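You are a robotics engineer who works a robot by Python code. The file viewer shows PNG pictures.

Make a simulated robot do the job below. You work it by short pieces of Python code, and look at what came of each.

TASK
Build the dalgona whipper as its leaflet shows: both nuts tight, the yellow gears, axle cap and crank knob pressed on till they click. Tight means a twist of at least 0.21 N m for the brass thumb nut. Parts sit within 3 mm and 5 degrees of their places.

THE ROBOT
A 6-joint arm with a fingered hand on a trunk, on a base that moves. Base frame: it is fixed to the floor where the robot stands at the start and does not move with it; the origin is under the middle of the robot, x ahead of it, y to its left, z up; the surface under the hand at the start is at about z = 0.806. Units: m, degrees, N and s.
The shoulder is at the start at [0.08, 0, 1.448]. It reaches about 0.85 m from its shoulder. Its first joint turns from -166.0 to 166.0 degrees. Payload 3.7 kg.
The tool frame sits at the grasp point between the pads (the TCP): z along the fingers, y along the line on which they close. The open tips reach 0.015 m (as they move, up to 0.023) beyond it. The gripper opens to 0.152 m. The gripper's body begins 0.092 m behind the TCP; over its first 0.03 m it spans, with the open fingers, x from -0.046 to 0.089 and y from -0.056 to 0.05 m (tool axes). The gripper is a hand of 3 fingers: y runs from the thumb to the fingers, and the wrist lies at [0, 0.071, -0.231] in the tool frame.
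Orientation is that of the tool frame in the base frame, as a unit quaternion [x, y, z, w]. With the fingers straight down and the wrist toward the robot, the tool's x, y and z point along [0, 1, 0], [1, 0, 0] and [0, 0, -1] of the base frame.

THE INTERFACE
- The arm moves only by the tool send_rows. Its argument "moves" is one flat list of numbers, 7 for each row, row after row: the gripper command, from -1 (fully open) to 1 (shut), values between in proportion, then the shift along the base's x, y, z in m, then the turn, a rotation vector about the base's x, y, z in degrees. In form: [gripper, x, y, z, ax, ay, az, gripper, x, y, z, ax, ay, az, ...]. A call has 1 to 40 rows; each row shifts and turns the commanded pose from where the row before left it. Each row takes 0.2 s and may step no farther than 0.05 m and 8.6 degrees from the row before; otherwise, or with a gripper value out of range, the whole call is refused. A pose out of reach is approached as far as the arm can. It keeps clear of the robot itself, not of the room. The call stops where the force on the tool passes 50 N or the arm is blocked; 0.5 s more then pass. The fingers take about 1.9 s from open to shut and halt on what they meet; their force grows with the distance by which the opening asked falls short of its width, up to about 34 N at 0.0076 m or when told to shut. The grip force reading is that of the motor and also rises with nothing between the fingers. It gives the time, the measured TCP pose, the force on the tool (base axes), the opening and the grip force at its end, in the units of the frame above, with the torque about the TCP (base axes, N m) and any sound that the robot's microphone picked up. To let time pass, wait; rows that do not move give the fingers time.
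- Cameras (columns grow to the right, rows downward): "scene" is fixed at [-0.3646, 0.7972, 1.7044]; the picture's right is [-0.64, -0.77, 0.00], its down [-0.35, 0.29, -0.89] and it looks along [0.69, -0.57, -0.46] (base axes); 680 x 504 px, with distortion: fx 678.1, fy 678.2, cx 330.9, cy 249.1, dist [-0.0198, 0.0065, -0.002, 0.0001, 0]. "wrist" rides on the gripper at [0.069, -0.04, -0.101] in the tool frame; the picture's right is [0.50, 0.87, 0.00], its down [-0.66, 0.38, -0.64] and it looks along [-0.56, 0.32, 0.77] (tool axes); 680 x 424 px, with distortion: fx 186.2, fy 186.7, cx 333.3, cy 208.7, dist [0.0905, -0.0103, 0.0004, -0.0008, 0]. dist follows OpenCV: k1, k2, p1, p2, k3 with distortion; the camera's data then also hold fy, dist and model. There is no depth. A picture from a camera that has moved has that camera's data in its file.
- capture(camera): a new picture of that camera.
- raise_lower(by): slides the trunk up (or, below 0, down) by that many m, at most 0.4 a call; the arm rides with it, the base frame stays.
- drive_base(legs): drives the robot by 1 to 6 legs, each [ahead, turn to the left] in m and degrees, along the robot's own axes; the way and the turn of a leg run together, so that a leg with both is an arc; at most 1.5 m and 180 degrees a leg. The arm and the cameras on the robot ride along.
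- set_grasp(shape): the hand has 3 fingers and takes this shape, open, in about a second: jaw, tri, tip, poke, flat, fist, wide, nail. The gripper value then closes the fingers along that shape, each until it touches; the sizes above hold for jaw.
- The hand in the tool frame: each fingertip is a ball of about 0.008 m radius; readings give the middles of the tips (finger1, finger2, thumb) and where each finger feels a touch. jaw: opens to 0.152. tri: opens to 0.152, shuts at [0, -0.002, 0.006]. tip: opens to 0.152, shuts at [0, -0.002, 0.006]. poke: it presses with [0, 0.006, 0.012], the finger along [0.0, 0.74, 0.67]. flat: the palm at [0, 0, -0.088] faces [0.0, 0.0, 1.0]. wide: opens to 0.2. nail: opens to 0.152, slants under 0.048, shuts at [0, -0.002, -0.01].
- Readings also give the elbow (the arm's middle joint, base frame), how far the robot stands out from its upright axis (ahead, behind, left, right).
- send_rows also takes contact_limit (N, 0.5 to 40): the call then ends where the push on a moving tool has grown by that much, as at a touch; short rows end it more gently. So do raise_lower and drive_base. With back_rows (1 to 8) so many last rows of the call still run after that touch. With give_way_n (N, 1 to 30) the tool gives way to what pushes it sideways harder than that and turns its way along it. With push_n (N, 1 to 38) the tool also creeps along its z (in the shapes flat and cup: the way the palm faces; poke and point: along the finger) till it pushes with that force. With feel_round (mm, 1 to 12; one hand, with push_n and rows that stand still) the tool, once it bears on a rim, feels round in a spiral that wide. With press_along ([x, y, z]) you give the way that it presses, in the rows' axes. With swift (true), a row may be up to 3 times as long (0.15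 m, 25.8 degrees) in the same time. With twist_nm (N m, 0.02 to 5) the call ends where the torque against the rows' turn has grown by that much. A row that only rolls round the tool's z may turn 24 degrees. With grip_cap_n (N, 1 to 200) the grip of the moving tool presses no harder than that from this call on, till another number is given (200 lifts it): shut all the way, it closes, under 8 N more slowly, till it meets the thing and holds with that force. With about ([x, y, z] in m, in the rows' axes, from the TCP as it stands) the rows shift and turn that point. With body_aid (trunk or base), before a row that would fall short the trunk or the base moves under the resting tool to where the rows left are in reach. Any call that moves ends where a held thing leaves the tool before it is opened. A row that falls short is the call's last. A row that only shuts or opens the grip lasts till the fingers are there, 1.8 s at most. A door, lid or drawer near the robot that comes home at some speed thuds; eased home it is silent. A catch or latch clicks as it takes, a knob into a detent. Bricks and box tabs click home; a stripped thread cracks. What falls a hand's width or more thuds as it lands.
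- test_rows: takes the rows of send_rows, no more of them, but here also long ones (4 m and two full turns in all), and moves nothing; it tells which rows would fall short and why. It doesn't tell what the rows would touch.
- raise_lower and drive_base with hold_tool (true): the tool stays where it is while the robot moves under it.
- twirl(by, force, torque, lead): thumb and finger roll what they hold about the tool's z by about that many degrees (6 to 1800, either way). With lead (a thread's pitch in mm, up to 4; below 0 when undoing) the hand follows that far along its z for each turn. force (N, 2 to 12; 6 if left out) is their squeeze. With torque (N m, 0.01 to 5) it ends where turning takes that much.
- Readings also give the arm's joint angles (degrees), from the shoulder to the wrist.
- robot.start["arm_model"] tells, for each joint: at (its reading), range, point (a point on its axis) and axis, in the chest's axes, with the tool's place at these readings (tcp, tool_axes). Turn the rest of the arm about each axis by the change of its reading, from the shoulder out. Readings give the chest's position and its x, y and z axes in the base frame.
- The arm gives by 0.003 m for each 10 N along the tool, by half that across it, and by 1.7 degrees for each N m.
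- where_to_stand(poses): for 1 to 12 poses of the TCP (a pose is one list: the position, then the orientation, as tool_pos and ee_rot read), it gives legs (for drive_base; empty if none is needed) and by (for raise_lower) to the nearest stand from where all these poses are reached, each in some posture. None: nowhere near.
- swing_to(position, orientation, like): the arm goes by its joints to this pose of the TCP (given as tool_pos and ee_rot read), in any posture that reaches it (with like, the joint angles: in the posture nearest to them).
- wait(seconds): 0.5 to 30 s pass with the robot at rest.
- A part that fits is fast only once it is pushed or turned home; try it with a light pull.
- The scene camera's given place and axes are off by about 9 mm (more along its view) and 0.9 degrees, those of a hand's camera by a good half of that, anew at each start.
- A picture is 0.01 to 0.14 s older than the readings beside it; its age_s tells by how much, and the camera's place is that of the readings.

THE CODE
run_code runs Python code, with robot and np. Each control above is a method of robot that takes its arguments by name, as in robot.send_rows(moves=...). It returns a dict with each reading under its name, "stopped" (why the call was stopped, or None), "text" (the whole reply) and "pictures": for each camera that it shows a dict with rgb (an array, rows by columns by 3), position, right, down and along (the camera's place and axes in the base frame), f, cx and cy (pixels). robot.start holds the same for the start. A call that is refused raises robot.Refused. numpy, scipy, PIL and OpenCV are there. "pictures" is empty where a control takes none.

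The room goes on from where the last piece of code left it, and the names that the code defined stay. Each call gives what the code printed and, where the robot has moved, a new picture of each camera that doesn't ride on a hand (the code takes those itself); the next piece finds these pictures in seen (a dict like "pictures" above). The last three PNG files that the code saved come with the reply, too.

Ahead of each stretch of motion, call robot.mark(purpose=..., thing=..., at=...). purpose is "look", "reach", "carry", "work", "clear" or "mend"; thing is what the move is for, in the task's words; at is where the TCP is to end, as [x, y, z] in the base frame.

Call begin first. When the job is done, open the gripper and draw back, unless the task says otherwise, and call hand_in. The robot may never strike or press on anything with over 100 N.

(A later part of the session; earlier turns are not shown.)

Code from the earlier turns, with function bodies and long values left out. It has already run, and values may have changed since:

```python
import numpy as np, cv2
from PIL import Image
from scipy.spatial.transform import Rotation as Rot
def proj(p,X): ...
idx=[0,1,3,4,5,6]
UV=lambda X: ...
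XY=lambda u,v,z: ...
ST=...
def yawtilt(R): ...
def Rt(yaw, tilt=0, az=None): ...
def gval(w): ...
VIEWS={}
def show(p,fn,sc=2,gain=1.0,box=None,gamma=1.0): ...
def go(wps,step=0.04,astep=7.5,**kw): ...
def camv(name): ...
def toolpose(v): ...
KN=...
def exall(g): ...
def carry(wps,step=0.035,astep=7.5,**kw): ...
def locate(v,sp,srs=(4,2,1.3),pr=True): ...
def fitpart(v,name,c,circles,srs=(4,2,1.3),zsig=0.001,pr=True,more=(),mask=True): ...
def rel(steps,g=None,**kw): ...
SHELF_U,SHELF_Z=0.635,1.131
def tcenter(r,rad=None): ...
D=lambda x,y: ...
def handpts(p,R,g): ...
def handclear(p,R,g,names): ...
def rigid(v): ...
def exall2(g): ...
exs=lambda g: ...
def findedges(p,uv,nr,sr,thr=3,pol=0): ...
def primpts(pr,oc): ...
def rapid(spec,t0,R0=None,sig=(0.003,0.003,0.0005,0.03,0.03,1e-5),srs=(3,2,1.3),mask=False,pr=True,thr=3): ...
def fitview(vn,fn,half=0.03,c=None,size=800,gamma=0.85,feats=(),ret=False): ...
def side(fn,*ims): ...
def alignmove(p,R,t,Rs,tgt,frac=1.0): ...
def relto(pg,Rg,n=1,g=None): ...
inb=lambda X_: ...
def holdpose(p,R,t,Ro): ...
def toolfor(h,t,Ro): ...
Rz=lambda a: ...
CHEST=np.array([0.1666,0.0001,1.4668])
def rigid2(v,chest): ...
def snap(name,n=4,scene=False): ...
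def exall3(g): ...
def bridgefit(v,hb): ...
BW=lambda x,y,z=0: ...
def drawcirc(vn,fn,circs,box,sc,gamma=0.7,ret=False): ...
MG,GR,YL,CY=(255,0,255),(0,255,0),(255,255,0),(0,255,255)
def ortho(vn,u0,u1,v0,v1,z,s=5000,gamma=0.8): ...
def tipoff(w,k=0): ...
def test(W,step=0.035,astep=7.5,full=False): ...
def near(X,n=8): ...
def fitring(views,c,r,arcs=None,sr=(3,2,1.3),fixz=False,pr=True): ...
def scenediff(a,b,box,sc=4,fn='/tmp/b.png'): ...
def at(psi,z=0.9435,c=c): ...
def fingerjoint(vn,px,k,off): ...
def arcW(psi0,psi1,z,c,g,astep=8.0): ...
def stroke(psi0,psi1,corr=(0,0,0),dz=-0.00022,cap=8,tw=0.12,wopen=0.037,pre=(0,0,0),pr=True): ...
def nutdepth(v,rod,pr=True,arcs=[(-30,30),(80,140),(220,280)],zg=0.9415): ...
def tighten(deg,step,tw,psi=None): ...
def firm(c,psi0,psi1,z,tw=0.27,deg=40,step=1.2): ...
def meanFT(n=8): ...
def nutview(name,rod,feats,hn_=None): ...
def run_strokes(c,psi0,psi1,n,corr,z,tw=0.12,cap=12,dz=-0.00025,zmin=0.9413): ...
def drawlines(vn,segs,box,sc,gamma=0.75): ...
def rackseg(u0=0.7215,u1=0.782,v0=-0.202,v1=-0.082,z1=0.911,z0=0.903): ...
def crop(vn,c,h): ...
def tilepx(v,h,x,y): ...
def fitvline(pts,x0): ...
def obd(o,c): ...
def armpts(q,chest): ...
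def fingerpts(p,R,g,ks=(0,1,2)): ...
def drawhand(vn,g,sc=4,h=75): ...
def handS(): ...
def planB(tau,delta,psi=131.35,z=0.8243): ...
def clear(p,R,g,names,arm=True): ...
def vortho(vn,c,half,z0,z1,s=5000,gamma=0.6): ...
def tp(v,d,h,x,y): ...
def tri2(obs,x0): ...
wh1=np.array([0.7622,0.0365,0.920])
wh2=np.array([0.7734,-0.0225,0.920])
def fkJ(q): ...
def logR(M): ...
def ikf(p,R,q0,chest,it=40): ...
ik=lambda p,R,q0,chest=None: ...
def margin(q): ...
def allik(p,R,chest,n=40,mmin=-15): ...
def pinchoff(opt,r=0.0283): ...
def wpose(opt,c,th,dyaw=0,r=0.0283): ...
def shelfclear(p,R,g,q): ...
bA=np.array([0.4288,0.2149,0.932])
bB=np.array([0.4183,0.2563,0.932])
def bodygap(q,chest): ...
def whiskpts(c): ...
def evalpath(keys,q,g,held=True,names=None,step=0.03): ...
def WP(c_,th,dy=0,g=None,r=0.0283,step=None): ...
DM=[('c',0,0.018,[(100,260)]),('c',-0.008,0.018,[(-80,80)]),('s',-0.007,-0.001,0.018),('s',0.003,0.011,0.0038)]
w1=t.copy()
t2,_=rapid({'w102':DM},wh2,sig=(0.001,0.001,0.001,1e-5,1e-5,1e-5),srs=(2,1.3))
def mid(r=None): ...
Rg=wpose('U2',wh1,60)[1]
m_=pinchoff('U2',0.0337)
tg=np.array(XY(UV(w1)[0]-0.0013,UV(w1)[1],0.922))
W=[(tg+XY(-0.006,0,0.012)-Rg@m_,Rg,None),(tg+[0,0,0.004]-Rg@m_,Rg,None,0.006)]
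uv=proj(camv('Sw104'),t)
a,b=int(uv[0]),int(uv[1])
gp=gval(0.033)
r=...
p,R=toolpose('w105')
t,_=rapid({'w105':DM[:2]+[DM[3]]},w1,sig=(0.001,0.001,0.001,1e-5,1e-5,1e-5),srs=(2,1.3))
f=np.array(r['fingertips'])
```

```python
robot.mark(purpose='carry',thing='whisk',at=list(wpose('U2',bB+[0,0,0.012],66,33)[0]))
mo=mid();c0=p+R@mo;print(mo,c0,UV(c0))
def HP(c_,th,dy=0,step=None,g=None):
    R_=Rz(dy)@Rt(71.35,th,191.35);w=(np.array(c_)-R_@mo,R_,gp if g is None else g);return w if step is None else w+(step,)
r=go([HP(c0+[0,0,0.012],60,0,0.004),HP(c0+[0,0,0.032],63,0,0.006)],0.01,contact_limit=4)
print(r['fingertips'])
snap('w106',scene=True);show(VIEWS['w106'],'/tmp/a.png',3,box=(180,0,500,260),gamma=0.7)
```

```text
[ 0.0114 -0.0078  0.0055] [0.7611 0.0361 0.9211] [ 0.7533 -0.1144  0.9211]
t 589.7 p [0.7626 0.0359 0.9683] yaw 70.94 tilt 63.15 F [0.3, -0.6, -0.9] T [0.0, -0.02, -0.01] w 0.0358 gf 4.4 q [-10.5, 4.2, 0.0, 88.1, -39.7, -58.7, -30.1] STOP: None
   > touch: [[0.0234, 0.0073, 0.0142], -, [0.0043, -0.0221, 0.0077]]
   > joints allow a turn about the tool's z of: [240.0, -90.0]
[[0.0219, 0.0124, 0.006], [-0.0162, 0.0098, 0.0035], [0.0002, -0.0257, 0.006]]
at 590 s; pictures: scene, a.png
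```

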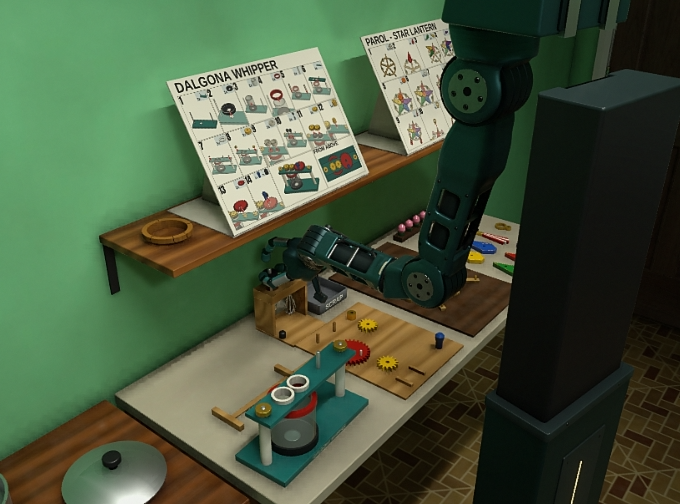

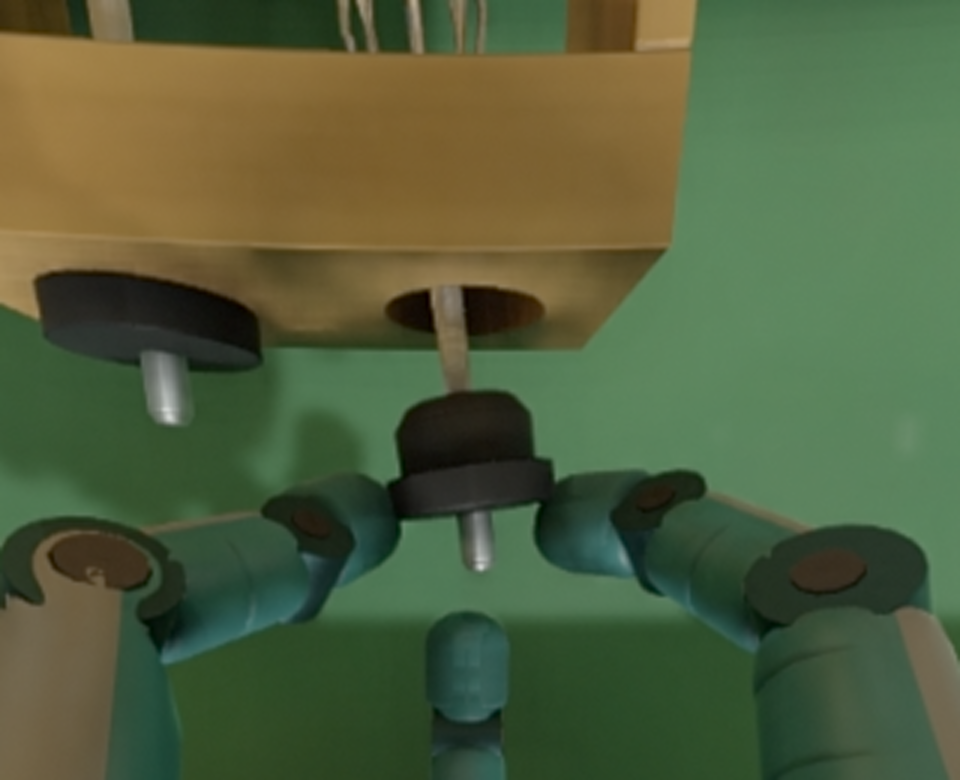

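```python
p,R=toolpose('w106');f=np.array(r['fingertips'])
WMd=[('c',0,0.018,[(-60,60)]),('c',-0.008,0.018,[(-60,60)]),('s',0.003,0.011,0.0038),('s',-0.019,-0.011,0.015),('s',-0.042,-0.028,0.003)]
R0=Rot.from_rotvec(np.array(XY(1,0,0))*np.radians(-5)).as_matrix()
t,Ro=rapid({'w106':WMd,'Sw106':[('c',0,0.018,[(130,230)]),('s',0.003,0.011,0.0038)]},p+R@mo+XY(0.004,0,-0.004),R0,sig=(0.004,0.004,0.004,0.1,0.1,1e-5),srs=(4,3,2,1.3))
print(UV(t),UV(Ro[:,2]));print('tips rel disc top',UV(p+R@f[0])-UV(t),UV(p+R@f[2])-UV(t),'touch',[UV(p+R@np.array(x))-UV(t) for x in r.get('touch',[]) if x])
side('/tmp/a.png',fitview('w106',None,0.045,size=800,gamma=0.55,ret=True),fitview('Sw106',None,0.06,size=800,gamma=0.55,ret=True))
h_=fitring(['w106'],[wh1[0],wh1[1],0.9115],0.0155,fixz=True);print(UV(h_[:3]))
```

```text
fit [0.7641 0.0386 0.9501] axis [-0.0866  0.1152  0.9896] yaw 0.13 sd [ 0.38  0.09  0.21  3.56 13.37  0.01] [('w106', 'c', 16, 0.95), ('w106', 'c', 16, 0.37), ('w106', 's', 21, 0.25), ('w106', 's', 24, 0.33), ('w106', 's', 24, 0.11), ('Sw106', 'c', 14, 0.19), ('Sw106', 's', 24, 0.47)]
[ 0.7568 -0.1125  0.9501] [-0.0622  0.13    0.9896]
tips rel disc top [-0.0029  0.0205  0.0042] [-0.0031 -0.0234  0.0037] touch [array([ 0.0026,  0.0168, -0.0029]), array([-0.0024, -0.0182,  0.0014])]
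ring [0.7637 0.0365 0.9115 0.0159] [('w106', 47, 0.08)]
[ 0.7559 -0.1145  0.9115]
at 590 s; pictures: a.png
```

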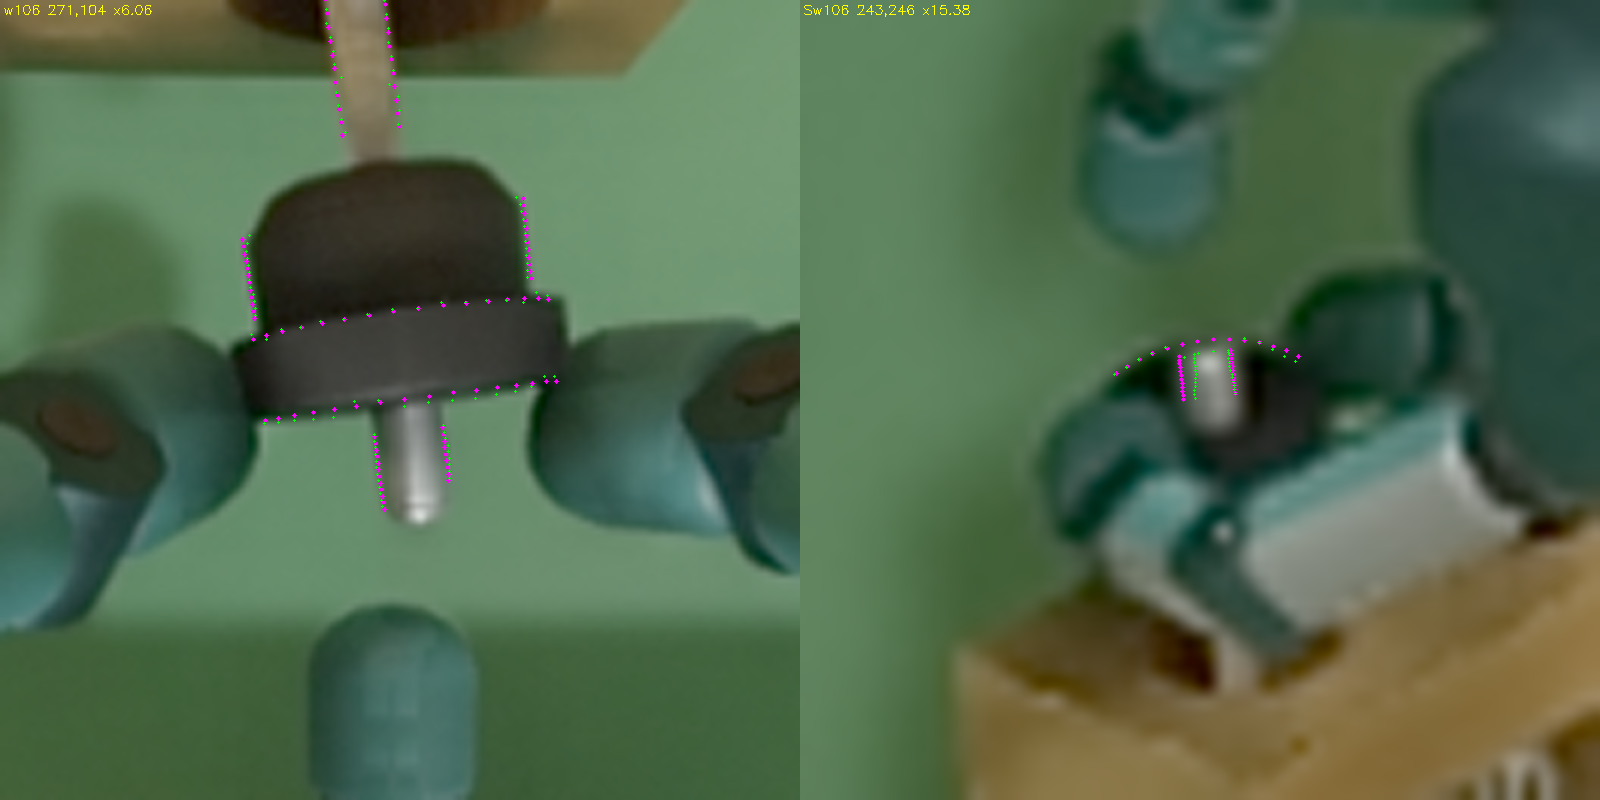

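```python
def axortho(vn,t,ax,half,z0,z1,s=12000,gamma=0.5):
    q=camv(vn);ax=ax/np.linalg.norm(ax);e=np.cross(ax,q['position']-t);e/=np.linalg.norm(e);xs=np.arange(-half,half,1/s);zs=np.arange(z1,z0,-1/s);X,Z=np.meshgrid(xs,zs)
    P=(t+X[...,None]*e+Z[...,None]*ax).reshape(-1,3);uv=proj(q,P).reshape(X.shape+(2,)).astype(np.float32)
    im=cv2.remap(VIEWS[vn]['rgb'].astype(np.float32),uv[...,0],uv[...,1],cv2.INTER_CUBIC);im=(255*np.clip(im/255,0,1)**gamma).astype(np.uint8).copy()
    for z in np.arange(np.ceil(z0*200)/200,z1,0.005):
        y=int((z1-z)*s);cv2.putText(im,'%.0f'%(z*1000),(2,y+4),0,0.4,(255,255,255),1)
        for x in np.arange(-0.02,0.021,0.005): cv2.circle(im,(int((x+half)*s),y),1,(0,255,255),-1)
    return im
Image.fromarray(axortho('w106',t,Ro[:,2],0.03,-0.045,0.018)).save('/tmp/a.png')
```

```text
at 590 s; pictures: a.png
```

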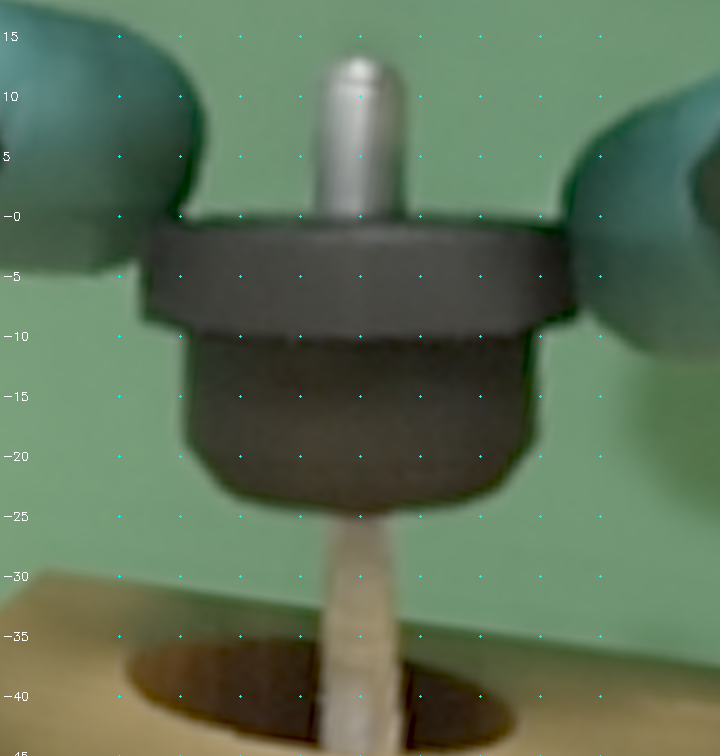

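```python
import inspect
show(VIEWS['w106'],'a.png',2,gamma=0.7)
show(VIEWS['Sw106'],'b.png',2,gamma=0.8)
print(VIEWS['w106'].keys())
print(ST['p'],UV(ST['p']))
```

```text
dict_keys(['position', 'right', 'down', 'along', 'f', 'cx', 'cy', 'fy', 'dist', 'model', 'age_s', 'rgb', 'tool_p', 'tool_R', 'tips', 'q', 'raw', 'rigid', 'rawR', 'loose'])
[0.7619 0.0368 0.9683] [ 0.7542 -0.1138  0.9683]
at 590 s; pictures: a.png, b.png
```

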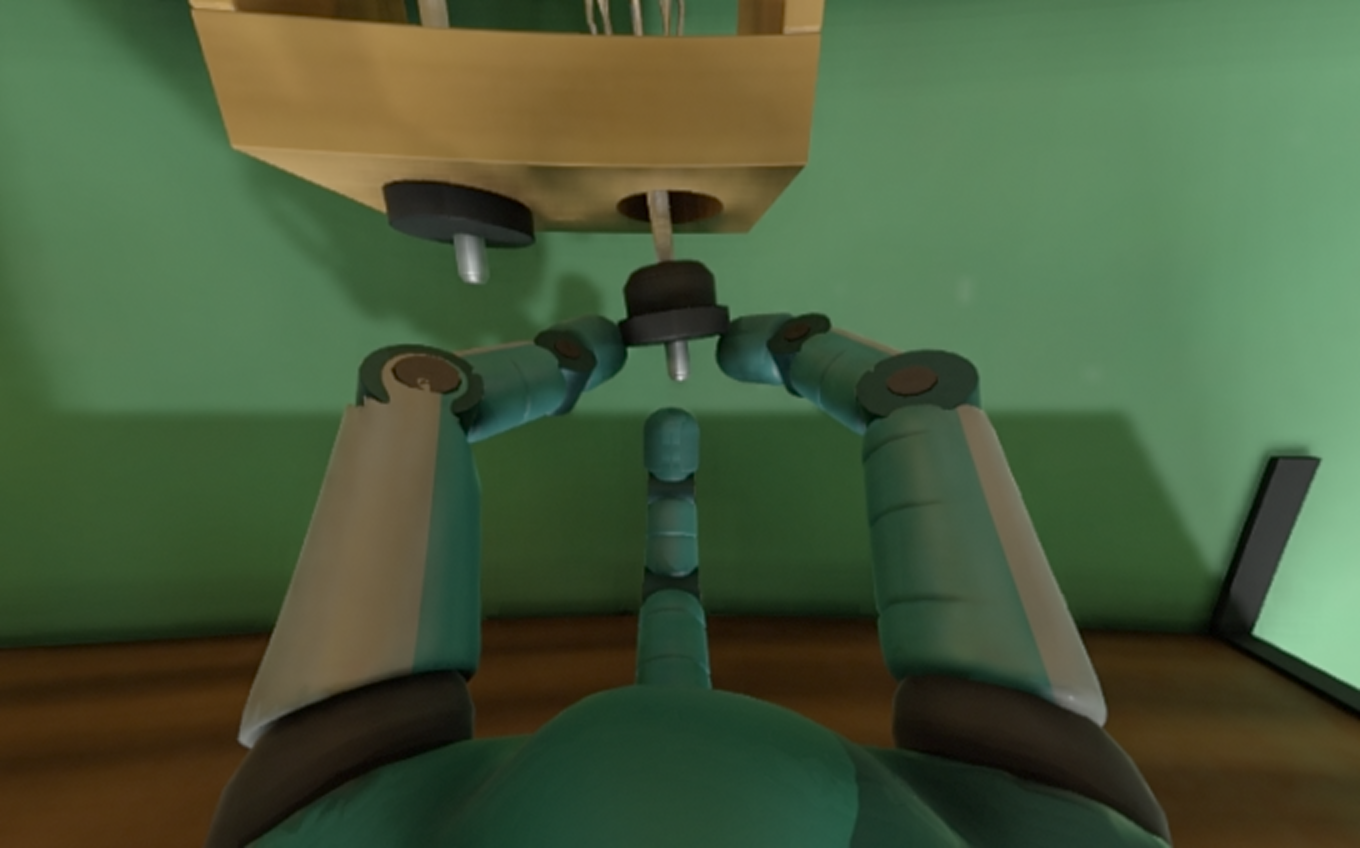

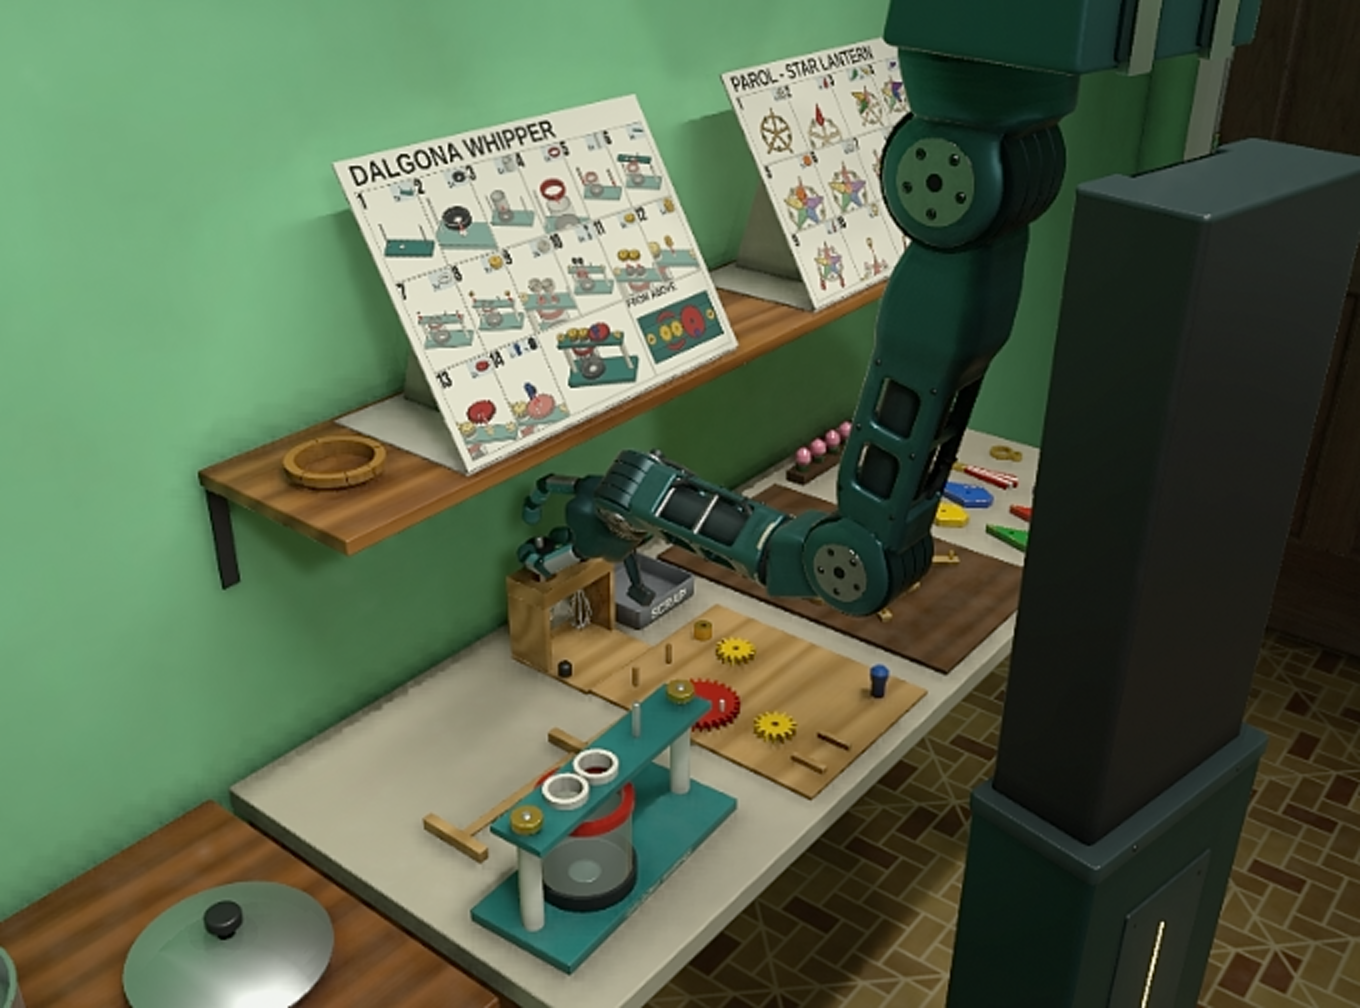

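```python
eu=np.array([np.cos(np.radians(11.35)),np.sin(np.radians(11.35)),0]); ev=np.array([-eu[1],eu[0],0]); ez=np.array([0,0,1.])
tgt=ST['p']-0.0155*eu-0.0145*ez
robot.mark(purpose='mend',thing='whisk',at=[float(x) for x in tgt])
st=[-0.004*eu-0.004*ez,-0.004*eu-0.003*ez,-0.004*eu-0.002*ez,-0.0035*eu-0.001*ez,-0.002*ez,-0.0015*ez,-0.001*ez]
r=rel([list(s) for s in st],contact_limit=2.0)
print(r['fingertips'],r.get('touch'))
snap('w107',scene=True)
show(VIEWS['w107'],'a.png',4,gamma=0.7,box=(180,40,480,260))
```

```text
t 591.6 p [0.7469 0.0348 0.954 ] yaw 71.08 tilt 63.26 F [0.8, -0.4, 1.7] T [0.07, -0.02, 0.02] w 0.0361 gf 4.6 q [-10.7, 2.0, 0.0, 87.4, -40.9, -56.5, -27.7] STOP: None
   > touch: [[0.0238, 0.0074, 0.0141], -, [0.0043, -0.0226, 0.0081]]
   > joints allow a turn about the tool's z of: [240.0, -90.0]
[[0.0219, 0.0124, 0.006], [-0.0162, 0.0098, 0.0035], [-0.0001, -0.027, 0.0062]] [[0.0238, 0.0074, 0.0141], None, [0.0043, -0.0226, 0.0081]]
at 592 s; pictures: scene, a.png
```

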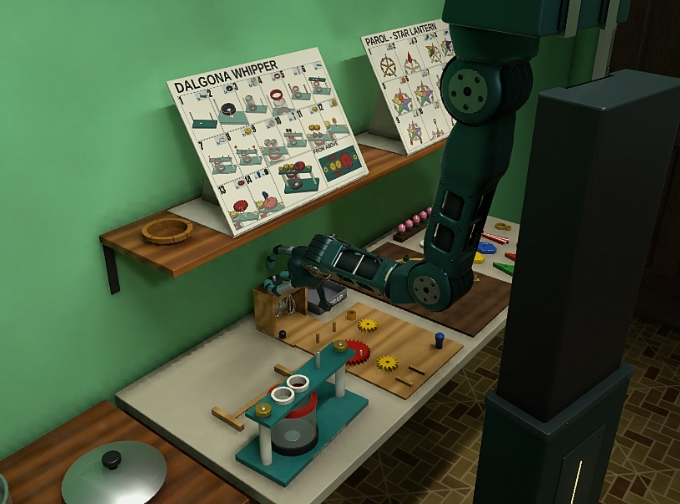

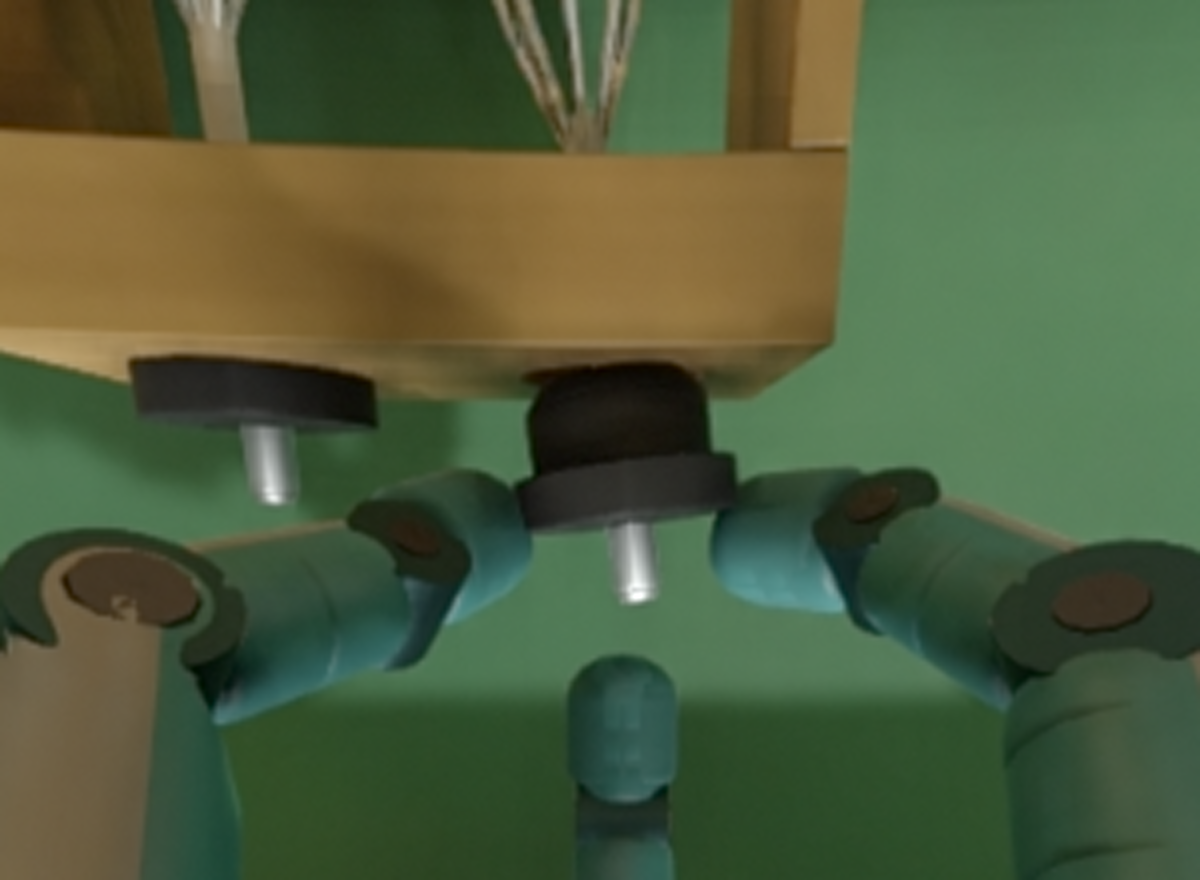

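```python
print(ST['p'],UV(ST['p']))
ax0=-0.062*eu+0.13*ev+0.99*ez; ax0/=np.linalg.norm(ax0)
def Rax(a):
    a=np.array(a)/np.linalg.norm(a);v=np.cross([0,0,1.],a);s=np.linalg.norm(v)
    return np.eye(3) if s<1e-9 else Rot.from_rotvec(v/s*np.arcsin(s)).as_matrix()
t0=XY(0.7568-0.0155,-0.1125,0.9501-0.0143)
t,R=rapid({'w107':WMd[:4]},t0,Rax(ax0),sig=(0.003,0.003,0.002,0.06,0.06,1e-5))
print(UV(t),[R[:,2]@e for e in (eu,ev,ez)])
for d in (0.023,0.044): print(d,UV(t-d*R[:,2]))
cs=[(t,0.018,MG,R),(t-0.008*R[:,2],0.018,MG,R),(t-0.019*R[:,2],0.0145,GR,R),(t-0.023*R[:,2],0.011,GR,R),(t+0.013*R[:,2],0.0035,MG,R),(XY(0.7552,-0.1145,0.9115),0.0159,CY),(t-0.055*R[:,2],0.003,YL,R)]
drawcirc('w107','a.png',cs,(270,40,400,210),7,gamma=0.55)
```

```text
[0.7474 0.0356 0.9536] [ 0.7397 -0.1122  0.9536]
fit [0.7517 0.0367 0.9354] axis [-0.05    0.0728  0.9961] yaw 0.12 sd [ 0.6   0.14  0.33  7.01 22.27  0.01] [('w107', 'c', 16, 0.78), ('w107', 'c', 11, 0.5), ('w107', 's', 19, 1.02), ('w107', 's', 22, 0.17)]
[ 0.7443 -0.1119  0.9354] [np.float64(-0.03469254852447364), np.float64(0.08125837445237531), np.float64(0.996089104276437)]
0.023 [ 0.7451 -0.1138  0.9125]
0.044 [ 0.7458 -0.1155  0.8916]
at 592 s; pictures: a.png
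```

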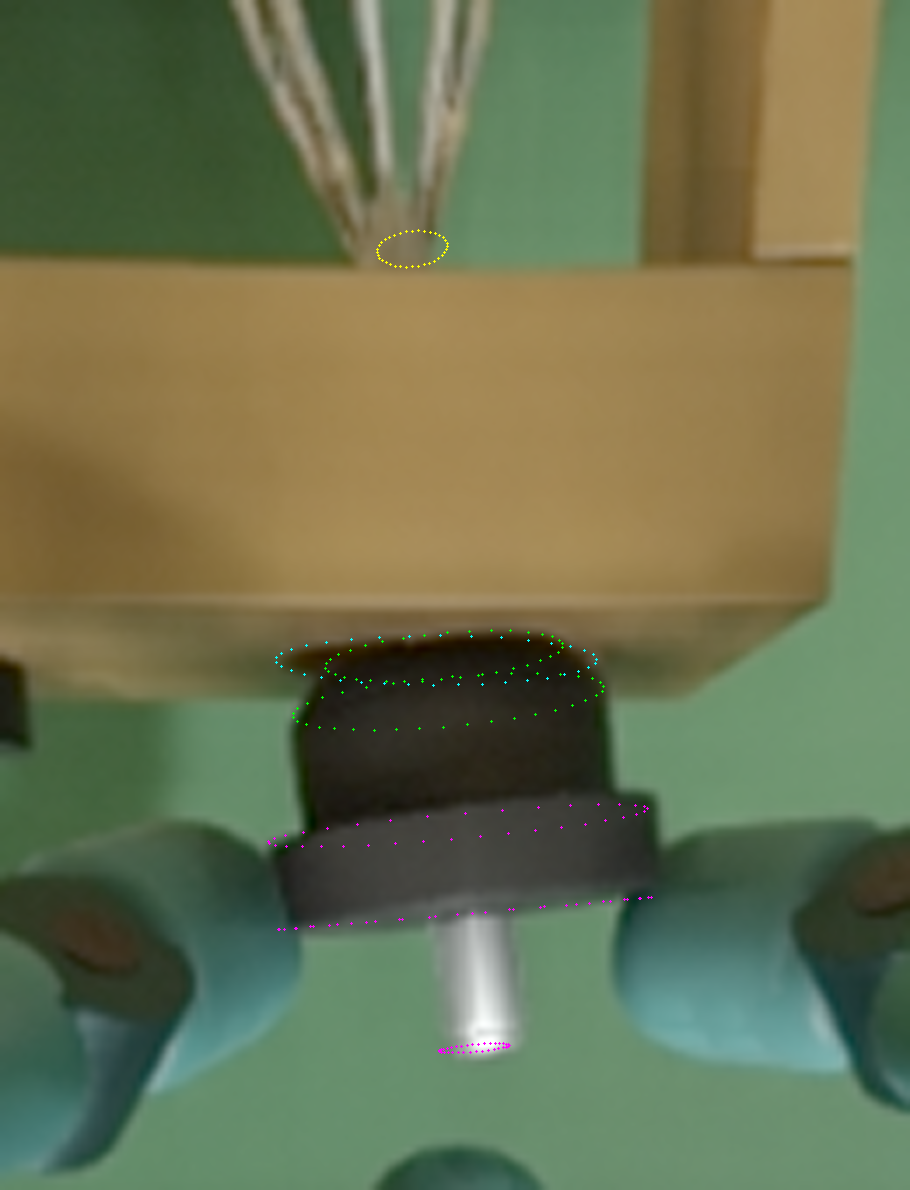

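```python
r=rel([[0,0,0,0,0,0,gval(0.052)]])
print(r['fingertips'],r.get('touch'))
snap('w108',scene=True)
show(VIEWS['w108'],'a.png',4,gamma=0.6,box=(180,20,480,240))
```

```text
t 593.0 p [0.7463 0.035  0.9524] yaw 71.10 tilt 63.01 F [0.0, -0.7, -0.6] T [-0.01, 0.05, 0.01] w 0.0522 gf 0.0 q [-10.6, 1.9, 0.0, 87.4, -40.9, -56.5, -27.8] STOP: None
   > mean force: [0.37, 0.29, 1.06]
   > joints allow a turn about the tool's z of: [240.0, -90.0]
[[0.0308, 0.0178, 0.0072], [-0.0287, 0.0168, 0.0053], [0.0007, -0.034, 0.0059]] None
at 593 s; pictures: scene, a.png
```

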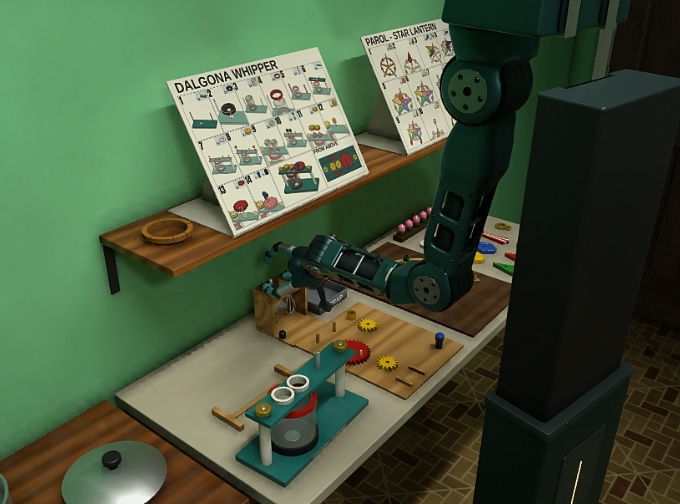

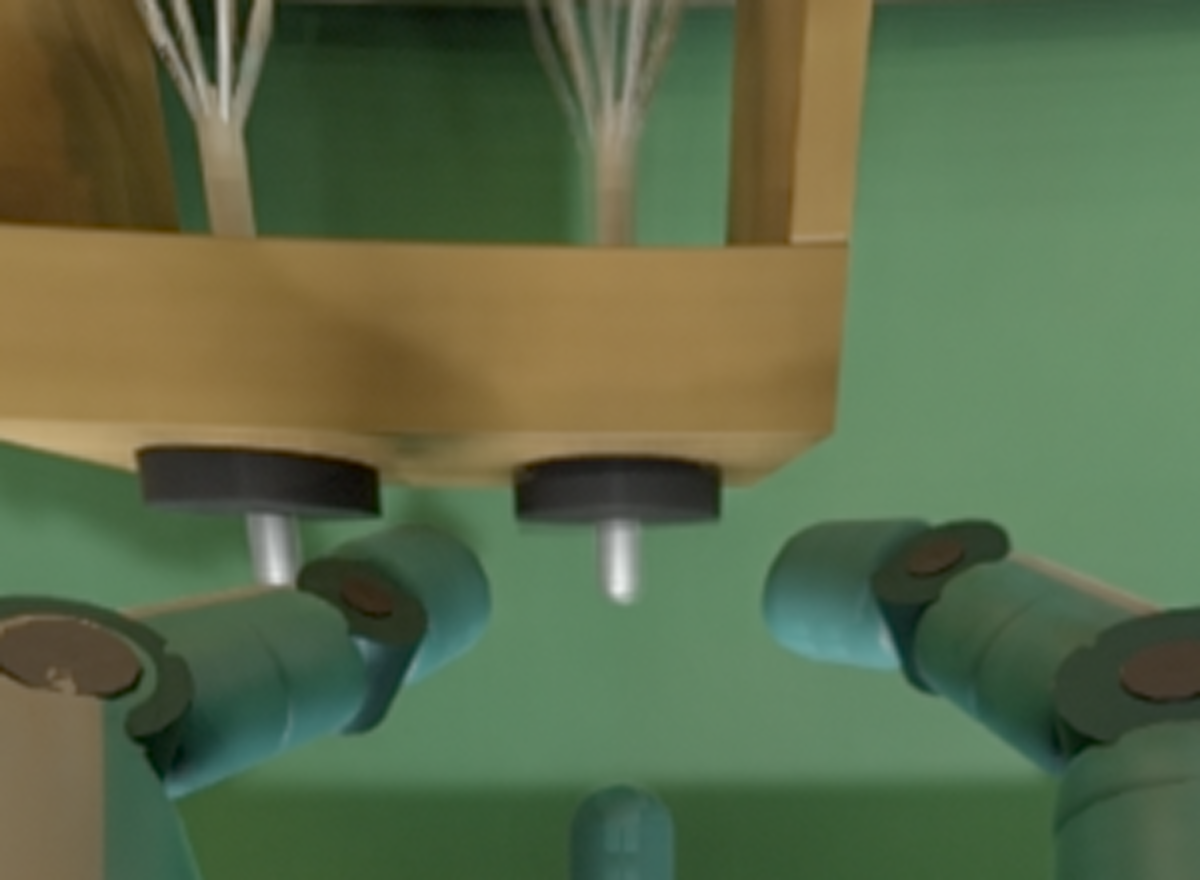

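```python
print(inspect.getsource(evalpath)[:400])
for n in ['w101','w102','w103','w104','w105','w106','w107','w108']:
    if n in VIEWS and 'tips' in VIEWS[n]:
        p_,R_=toolpose(n);T=np.array(VIEWS[n]['tips']);print(n,UV(p_),'%.1f %.1f'%yawtilt(R_),[UV(p_+R_@x).round(4).tolist() for x in T[[0,2]]],np.hypot(T[:,0],T[:,1]).round(4))
print(KN)
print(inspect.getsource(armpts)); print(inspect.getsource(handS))
def shelfgap(p_,R_,g,q):
    S=fingerpts(p_,R_,g)+armpts(q,CHEST);b=(1,None)
    for i,(x_,r_) in enumerate(S):
        u,v,z=UV(x_);d=np.linalg.norm([max(SHELF_U-u,0),max(v-0.25,0),max(SHELF_Z-z,0)])-r_
        if d<b[0]: b=(round(float(d),4),i,np.round([u,z],3).tolist())
    return b
H1=XY(0.7552,-0.1145,0.9115)
gs=gval(0.005)
for al in (0,4,8,12,16,20):
    a=np.radians(al);axv=-np.sin(a)*eu+np.cos(a)*ez;out=[]
    for L in (0.06,0.08,0.10,0.1225):
        c=H1+L*axv-0.01*np.tan(a)*eu*(L<0.11);p_,R_=wpose('U2',c,63+al,0,0.0106);q,e=ikf(p_,R_,ST['q'].copy(),CHEST)
        out.append((L,shelfgap(p_,R_,gs,q)[:2],round(margin(q))))
    print(al,out)
```

```text
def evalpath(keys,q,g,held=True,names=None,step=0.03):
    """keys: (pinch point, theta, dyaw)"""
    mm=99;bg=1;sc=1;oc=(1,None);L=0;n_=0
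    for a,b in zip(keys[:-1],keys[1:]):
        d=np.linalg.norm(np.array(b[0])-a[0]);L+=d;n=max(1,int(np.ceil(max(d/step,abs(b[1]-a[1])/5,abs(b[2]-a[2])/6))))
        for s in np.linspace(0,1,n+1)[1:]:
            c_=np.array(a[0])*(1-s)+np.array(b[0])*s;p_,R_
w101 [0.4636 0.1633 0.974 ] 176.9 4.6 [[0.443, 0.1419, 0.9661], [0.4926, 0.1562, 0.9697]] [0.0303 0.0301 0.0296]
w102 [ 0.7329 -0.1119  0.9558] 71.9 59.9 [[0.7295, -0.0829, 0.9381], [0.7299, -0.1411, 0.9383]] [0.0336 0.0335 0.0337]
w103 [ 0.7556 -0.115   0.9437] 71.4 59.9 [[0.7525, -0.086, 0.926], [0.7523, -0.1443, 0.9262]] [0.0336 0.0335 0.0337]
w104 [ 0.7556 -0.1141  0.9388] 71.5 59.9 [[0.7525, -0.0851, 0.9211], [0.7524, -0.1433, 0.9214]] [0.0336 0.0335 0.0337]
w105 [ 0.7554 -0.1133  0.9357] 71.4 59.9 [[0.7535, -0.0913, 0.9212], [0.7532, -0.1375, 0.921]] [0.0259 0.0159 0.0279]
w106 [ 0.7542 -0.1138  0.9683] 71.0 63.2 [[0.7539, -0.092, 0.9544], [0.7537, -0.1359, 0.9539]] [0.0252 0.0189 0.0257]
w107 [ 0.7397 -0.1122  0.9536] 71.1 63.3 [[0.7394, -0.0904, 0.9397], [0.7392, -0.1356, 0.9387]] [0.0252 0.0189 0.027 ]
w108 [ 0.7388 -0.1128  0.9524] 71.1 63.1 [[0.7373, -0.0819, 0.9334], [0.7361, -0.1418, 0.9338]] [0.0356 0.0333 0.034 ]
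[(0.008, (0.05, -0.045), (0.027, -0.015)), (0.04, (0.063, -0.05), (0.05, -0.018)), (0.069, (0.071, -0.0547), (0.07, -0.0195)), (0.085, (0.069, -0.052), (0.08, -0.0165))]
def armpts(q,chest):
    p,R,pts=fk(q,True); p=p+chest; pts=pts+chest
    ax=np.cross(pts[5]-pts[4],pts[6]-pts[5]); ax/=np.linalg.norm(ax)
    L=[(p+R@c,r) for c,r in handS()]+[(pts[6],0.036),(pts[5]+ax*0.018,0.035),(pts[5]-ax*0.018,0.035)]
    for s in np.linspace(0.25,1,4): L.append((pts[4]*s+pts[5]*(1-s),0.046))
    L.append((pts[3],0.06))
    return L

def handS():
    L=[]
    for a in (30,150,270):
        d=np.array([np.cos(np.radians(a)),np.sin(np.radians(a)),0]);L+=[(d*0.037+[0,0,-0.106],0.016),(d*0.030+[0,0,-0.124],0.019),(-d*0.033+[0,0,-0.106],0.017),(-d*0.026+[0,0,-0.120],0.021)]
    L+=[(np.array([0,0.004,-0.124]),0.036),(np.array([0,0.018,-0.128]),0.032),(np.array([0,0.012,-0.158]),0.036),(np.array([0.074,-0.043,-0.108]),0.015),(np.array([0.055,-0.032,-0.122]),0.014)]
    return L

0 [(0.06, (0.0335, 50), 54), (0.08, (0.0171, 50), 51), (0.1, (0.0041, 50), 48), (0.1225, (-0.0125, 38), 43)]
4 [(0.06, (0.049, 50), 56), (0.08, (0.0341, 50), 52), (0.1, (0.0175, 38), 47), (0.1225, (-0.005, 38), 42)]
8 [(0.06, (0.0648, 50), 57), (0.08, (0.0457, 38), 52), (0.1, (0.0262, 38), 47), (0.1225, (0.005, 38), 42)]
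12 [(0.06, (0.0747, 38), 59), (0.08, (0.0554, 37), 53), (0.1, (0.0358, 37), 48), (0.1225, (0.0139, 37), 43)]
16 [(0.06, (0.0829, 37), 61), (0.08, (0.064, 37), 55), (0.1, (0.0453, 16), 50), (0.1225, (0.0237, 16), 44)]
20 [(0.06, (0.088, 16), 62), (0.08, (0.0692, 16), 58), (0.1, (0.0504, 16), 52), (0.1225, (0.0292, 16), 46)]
at 593 s; pictures: none, as the robot has not moved
```

```python
def reach(c,th,dy,r=0.0106,q0=None,chest=None):
    chest=CHEST if chest is None else chest
    p_,R_=wpose('U2',c,th,dy,r);q,e=ikf(p_,R_,(ST['q'].copy() if q0 is None else q0),chest)
    return (margin(q) if e<0.05 else -99),bodygap(q,chest),q,p_,R_
for nm,b in (('B',bB),('A',bA)):
    print(nm)
    for th in (60,63,66):
        for dy in (10,15,20,25,30,35,40,45,50):
            q=ST['q'].copy()
            # come along the way
            for c_,t_,d_ in ((XY(0.62,-0.11,1.04),70,0),((0.55,0.2,1.06),th,dy*0.3),((b[0]+0.05,b[1],1.06),th,dy*0.7)):
                q=reach(np.array(c_),t_,d_,q0=q)[2]
            o=[]
            for z in (1.058,1.0,0.9495):
                m,bg,q,p_,R_=reach(np.array([b[0],b[1],z]),th,dy,q0=q);o.append('%5.1f/%.3f'%(m,bg))
            cl=clear(p_,R_,gval(0.022),['axle','nutL','nutR','bushA','bushB','br5','br6','br7','br8','br9','br10'])
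            k=min(cl,key=cl.get)
            print(th,dy,o,q[idx].round(0),k,round(cl[k],4))
```

```text
B
60 10 ['-15.7/0.086', ' -7.9/0.087', ' -0.4/0.086'] [ -95.   -9.  102.  -45. -115.   21.] bushB 0.0054
60 15 ['-11.9/0.086', ' -4.0/0.087', '  3.3/0.087'] [ -95.  -11.  104.  -46. -112.   17.] bushB 0.0054
60 20 [' -7.7/0.089', '  0.3/0.089', '  7.6/0.090'] [ -95.  -14.  107.  -47. -107.   13.] bushB 0.0054
60 25 [' -3.0/0.089', '  5.2/0.090', ' 12.4/0.090'] [ -94.  -17.  109.  -48. -103.   10.] bushB 0.0054
60 30 ['  2.2/0.089', ' 10.6/0.089', ' 17.7/0.089'] [-92. -20. 111. -48. -97.   6.] bushB 0.0054
60 35 ['  8.1/0.086', ' 16.7/0.086', ' 23.8/0.086'] [-90. -22. 112. -49. -91.   2.] bushB 0.0054
60 40 [' 10.2/0.080', ' 21.9/0.079', ' 30.7/0.079'] [-87. -25. 114. -48. -84.  -3.] bushB 0.0054
60 45 ['  8.8/0.070', ' 20.7/0.069', ' 32.0/0.069'] [-82. -27. 115. -48. -77.  -9.] bushB 0.0054
60 50 ['  7.7/0.056', ' 19.7/0.054', ' 31.1/0.055'] [-77. -29. 116. -46. -68. -16.] bushB 0.0054
63 10 ['-14.3/0.085', ' -6.8/0.081', '  0.5/0.081'] [ -97.   -9.  100.  -46. -115.   24.] bushB 0.0053
63 15 ['-10.4/0.082', ' -2.8/0.083', '  4.3/0.083'] [ -97.  -12.  102.  -48. -111.   21.] bushB 0.0053
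63 20 [' -6.1/0.085', '  1.6/0.086', '  8.6/0.086'] [ -97.  -15.  105.  -49. -106.   18.] bushB 0.0053
63 25 [' -1.2/0.085', '  6.5/0.085', ' 13.5/0.085'] [ -96.  -17.  107.  -50. -102.   14.] bushB 0.0053
63 30 ['  4.2/0.090', ' 12.1/0.090', ' 19.0/0.090'] [-94. -20. 109. -50. -96.  10.] bushB 0.0053
63 35 [' 10.3/0.089', ' 18.5/0.089', ' 25.3/0.089'] [-92. -23. 111. -51. -90.   6.] bushB 0.0053
63 40 [' 11.4/0.083', ' 23.4/0.083', ' 32.4/0.083'] [-88. -25. 112. -51. -83.   2.] bushB 0.0053
63 45 [' 10.0/0.072', ' 22.2/0.071', ' 33.8/0.072'] [-84. -28. 113. -50. -74.  -4.] bushB 0.0053
63 50 ['  8.9/0.055', ' 21.2/0.055', ' 32.9/0.056'] [-77. -30. 114. -49. -65. -10.] bushB 0.0053
66 10 ['-13.1/0.076', ' -5.8/0.077', '  1.3/0.077'] [ -99.   -9.   97.  -48. -114.   28.] bushA 0.005
66 15 [' -9.1/0.078', ' -1.8/0.079', '  5.1/0.079'] [ -99.  -12.  100.  -49. -110.   25.] bushA 0.0049
66 20 [' -4.6/0.082', '  2.7/0.082', '  9.4/0.082'] [ -98.  -15.  103.  -50. -106.   22.] bushA 0.0049
66 25 ['  0.3/0.080', '  7.8/0.081', ' 14.4/0.081'] [ -98.  -18.  105.  -51. -101.   18.] bushA 0.0049
66 30 ['  6.0/0.086', ' 13.5/0.086', ' 20.0/0.086'] [-96. -21. 107. -52. -95.  15.] bushA 0.0049
66 35 [' 12.3/0.090', ' 20.0/0.090', ' 26.5/0.090'] [-94. -23. 109. -53. -89.  11.] bushA 0.0049
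66 40 [' 12.9/0.086', ' 25.2/0.086', ' 33.9/0.086'] [-90. -26. 110. -53. -81.   7.] bushA 0.0049
66 45 [' 11.5/0.075', ' 23.9/0.074', ' 35.7/0.075'] [-85. -28. 111. -53. -72.   2.] bushA 0.0049
66 50 [' 10.4/0.056', ' 23.0/0.056', ' 34.8/0.058'] [-79. -30. 112. -52. -63.  -5.] bushA 0.0049
A
60 10 ['-13.9/0.088', ' -5.9/0.089', '  1.6/0.089'] [ -93.  -16.  108.  -45. -113.   20.] bushA 0.0054
60 15 [' -9.7/0.089', ' -1.5/0.090', '  5.8/0.090'] [ -93.  -18.  110.  -46. -109.   17.] bushA 0.0054
60 20 [' -4.9/0.089', '  3.4/0.090', ' 10.6/0.090'] [ -92.  -21.  112.  -47. -104.   13.] bushA 0.0054
60 25 ['  0.5/0.088', '  8.9/0.088', ' 16.0/0.088'] [-91. -24. 113. -48. -99.  10.] bushA 0.0054
60 30 ['  6.7/0.083', ' 15.2/0.083', ' 22.3/0.083'] [-89. -27. 115. -48. -93.   6.] bushA 0.0054
60 35 ['  7.4/0.074', ' 19.4/0.074', ' 29.5/0.074'] [-85. -29. 116. -49. -85.   1.] axle 0.0018
60 40 ['  6.1/0.060', ' 18.4/0.059', ' 29.8/0.060'] [-80. -31. 117. -48. -77.  -5.] axle -0.0036
60 45 ['  5.2/0.039', ' 17.5/0.038', ' 29.1/0.040'] [-73. -33. 118. -47. -67. -13.] axle -0.009
60 50 ['  4.6/0.012', ' 17.0/0.010', ' 28.6/0.013'] [-64. -35. 118. -44. -57. -23.] axle -0.0144
63 10 ['-12.7/0.088', ' -5.0/0.085', '  2.3/0.085'] [ -95.  -16.  106.  -46. -113.   24.] bushA 0.0053
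63 15 [' -8.4/0.086', ' -0.6/0.087', '  6.5/0.087'] [ -95.  -19.  108.  -48. -108.   21.] bushA 0.0053
63 20 [' -3.5/0.089', '  4.4/0.090', ' 11.3/0.090'] [ -95.  -22.  110.  -49. -104.   18.] bushA 0.0053
63 25 ['  2.0/0.091', ' 10.0/0.091', ' 16.8/0.090'] [-93. -24. 111. -50. -98.  14.] bushA 0.0053
63 30 ['  8.4/0.088', ' 16.5/0.088', ' 23.2/0.088'] [-91. -27. 113. -50. -92.  11.] bushA 0.0053
63 35 ['  8.8/0.080', ' 21.1/0.079', ' 30.7/0.080'] [-87. -30. 114. -51. -84.   6.] axle 0.0019
63 40 ['  7.6/0.064', ' 20.0/0.064', ' 31.7/0.065'] [-82. -32. 115. -51. -75.   1.] axle -0.0035
63 45 ['  6.7/0.078', ' 19.2/0.077', ' 31.0/0.042'] [-74. -34. 116. -50. -65.  -7.] axle -0.0089
63 50 ['  6.1/0.061', ' 18.7/0.059', ' 30.5/0.012'] [-64. -35. 116. -47. -53. -18.] axle -0.0143
66 10 ['-11.6/0.079', ' -4.2/0.080', '  2.8/0.080'] [ -97.  -16.  103.  -48. -112.   28.] bushB 0.0048
66 15 [' -7.2/0.082', '  0.2/0.082', '  7.1/0.082'] [ -97.  -19.  106.  -49. -108.   25.] bushA 0.0052
66 20 [' -2.3/0.085', '  5.2/0.085', ' 11.9/0.085'] [ -97.  -22.  108.  -50. -103.   22.] bushA 0.0052
66 25 ['  3.3/0.086', ' 10.9/0.085', ' 17.4/0.085'] [-96. -25. 109. -51. -98.  19.] bushA 0.0052
66 30 ['  9.9/0.092', ' 17.5/0.092', ' 23.9/0.092'] [-94. -28. 111. -52. -91.  16.] bushA 0.0052
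66 35 [' 10.4/0.086', ' 23.0/0.086', ' 31.6/0.086'] [-90. -30. 112. -53. -83.  12.] axle 0.002
66 40 ['  9.2/0.092', ' 21.9/0.092', ' 33.3/0.070'] [-84. -33. 113. -54. -74.   6.] axle -0.0034
66 45 ['  8.4/0.078', ' 21.1/0.077', ' 31.3/0.078'] [-76. -35. 114. -54. -63.  -1.] axle -0.0088
66 50 ['  7.8/0.057', ' 20.7/0.056', ' 29.9/0.011'] [-64. -36. 114. -51. -49. -12.] axle -0.0143
at 593 s; pictures: none, as the robot has not moved
```

```python
SM=[('c',0,0.018,[(-70,70)]),('c',-0.008,0.018,[(-60,60)]),('s',-0.007,-0.001,0.018),('s',0.003,0.010,0.0038)]
t1,R1=rapid({'w108':SM},XY(0.7552,-0.1145,0.9195),None,sig=(0.003,0.003,0.001,1e-4,1e-4,1e-5));print(UV(t1))
t2,R2=rapid({'w108':SM[:3]},XY(0.7539,-0.174,0.9195),None,sig=(0.003,0.003,0.001,1e-4,1e-4,1e-5));print(UV(t2))
for vn in ('w102','w103','w104'):
    t,_=rapid({vn:SM},XY(0.7552,-0.1145,0.9195),None,sig=(0.003,0.003,0.001,1e-4,1e-4,1e-5),pr=False);tt,_=rapid({vn:SM[:3]},XY(0.7539,-0.174,0.9195),None,sig=(0.003,0.003,0.001,1e-4,1e-4,1e-5),pr=False);print(vn,UV(t),UV(tt))
cs=[]
for t in (t1,t2): cs+=[(t,0.018,MG),(t-0.008*ez,0.018,MG),(t+0.013*ez,0.0035,MG)]
drawcirc('w108','a.png',cs,(200,110,400,190),7,gamma=0.55)
Image.fromarray(axortho('w108',t1,ez,0.022,-0.012,0.02,s=20000)).save('b.png')
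```

```text
fit [0.7607 0.0366 0.92  ] axis [-0. -0.  1.] yaw 0.00 sd [0.55 0.11 0.09 0.1  0.1  0.01] [('w108', 'c', 15, 0.7), ('w108', 'c', 16, 0.28), ('w108', 's', 24, 0.22), ('w108', 's', 10, 0.04)]
[ 0.753  -0.1138  0.92  ]
fit [ 0.7724 -0.0222  0.9197] axis [-0. -0.  1.] yaw -0.00 sd [0.45 0.12 0.07 0.1  0.1  0.01] [('w108', 'c', 18, 0.43), ('w108', 'c', 16, 0.19), ('w108', 's', 24, 0.09)]
[ 0.7529 -0.1738  0.9197]
w102 [ 0.7519 -0.1139  0.9202] [ 0.7519 -0.1729  0.9202]
w103 [ 0.7523 -0.1142  0.9205] [ 0.7538 -0.1741  0.9202]
w104 [ 0.7526 -0.1143  0.9202] [ 0.7561 -0.1756  0.9197]
at 593 s; pictures: a.png, b.png
```

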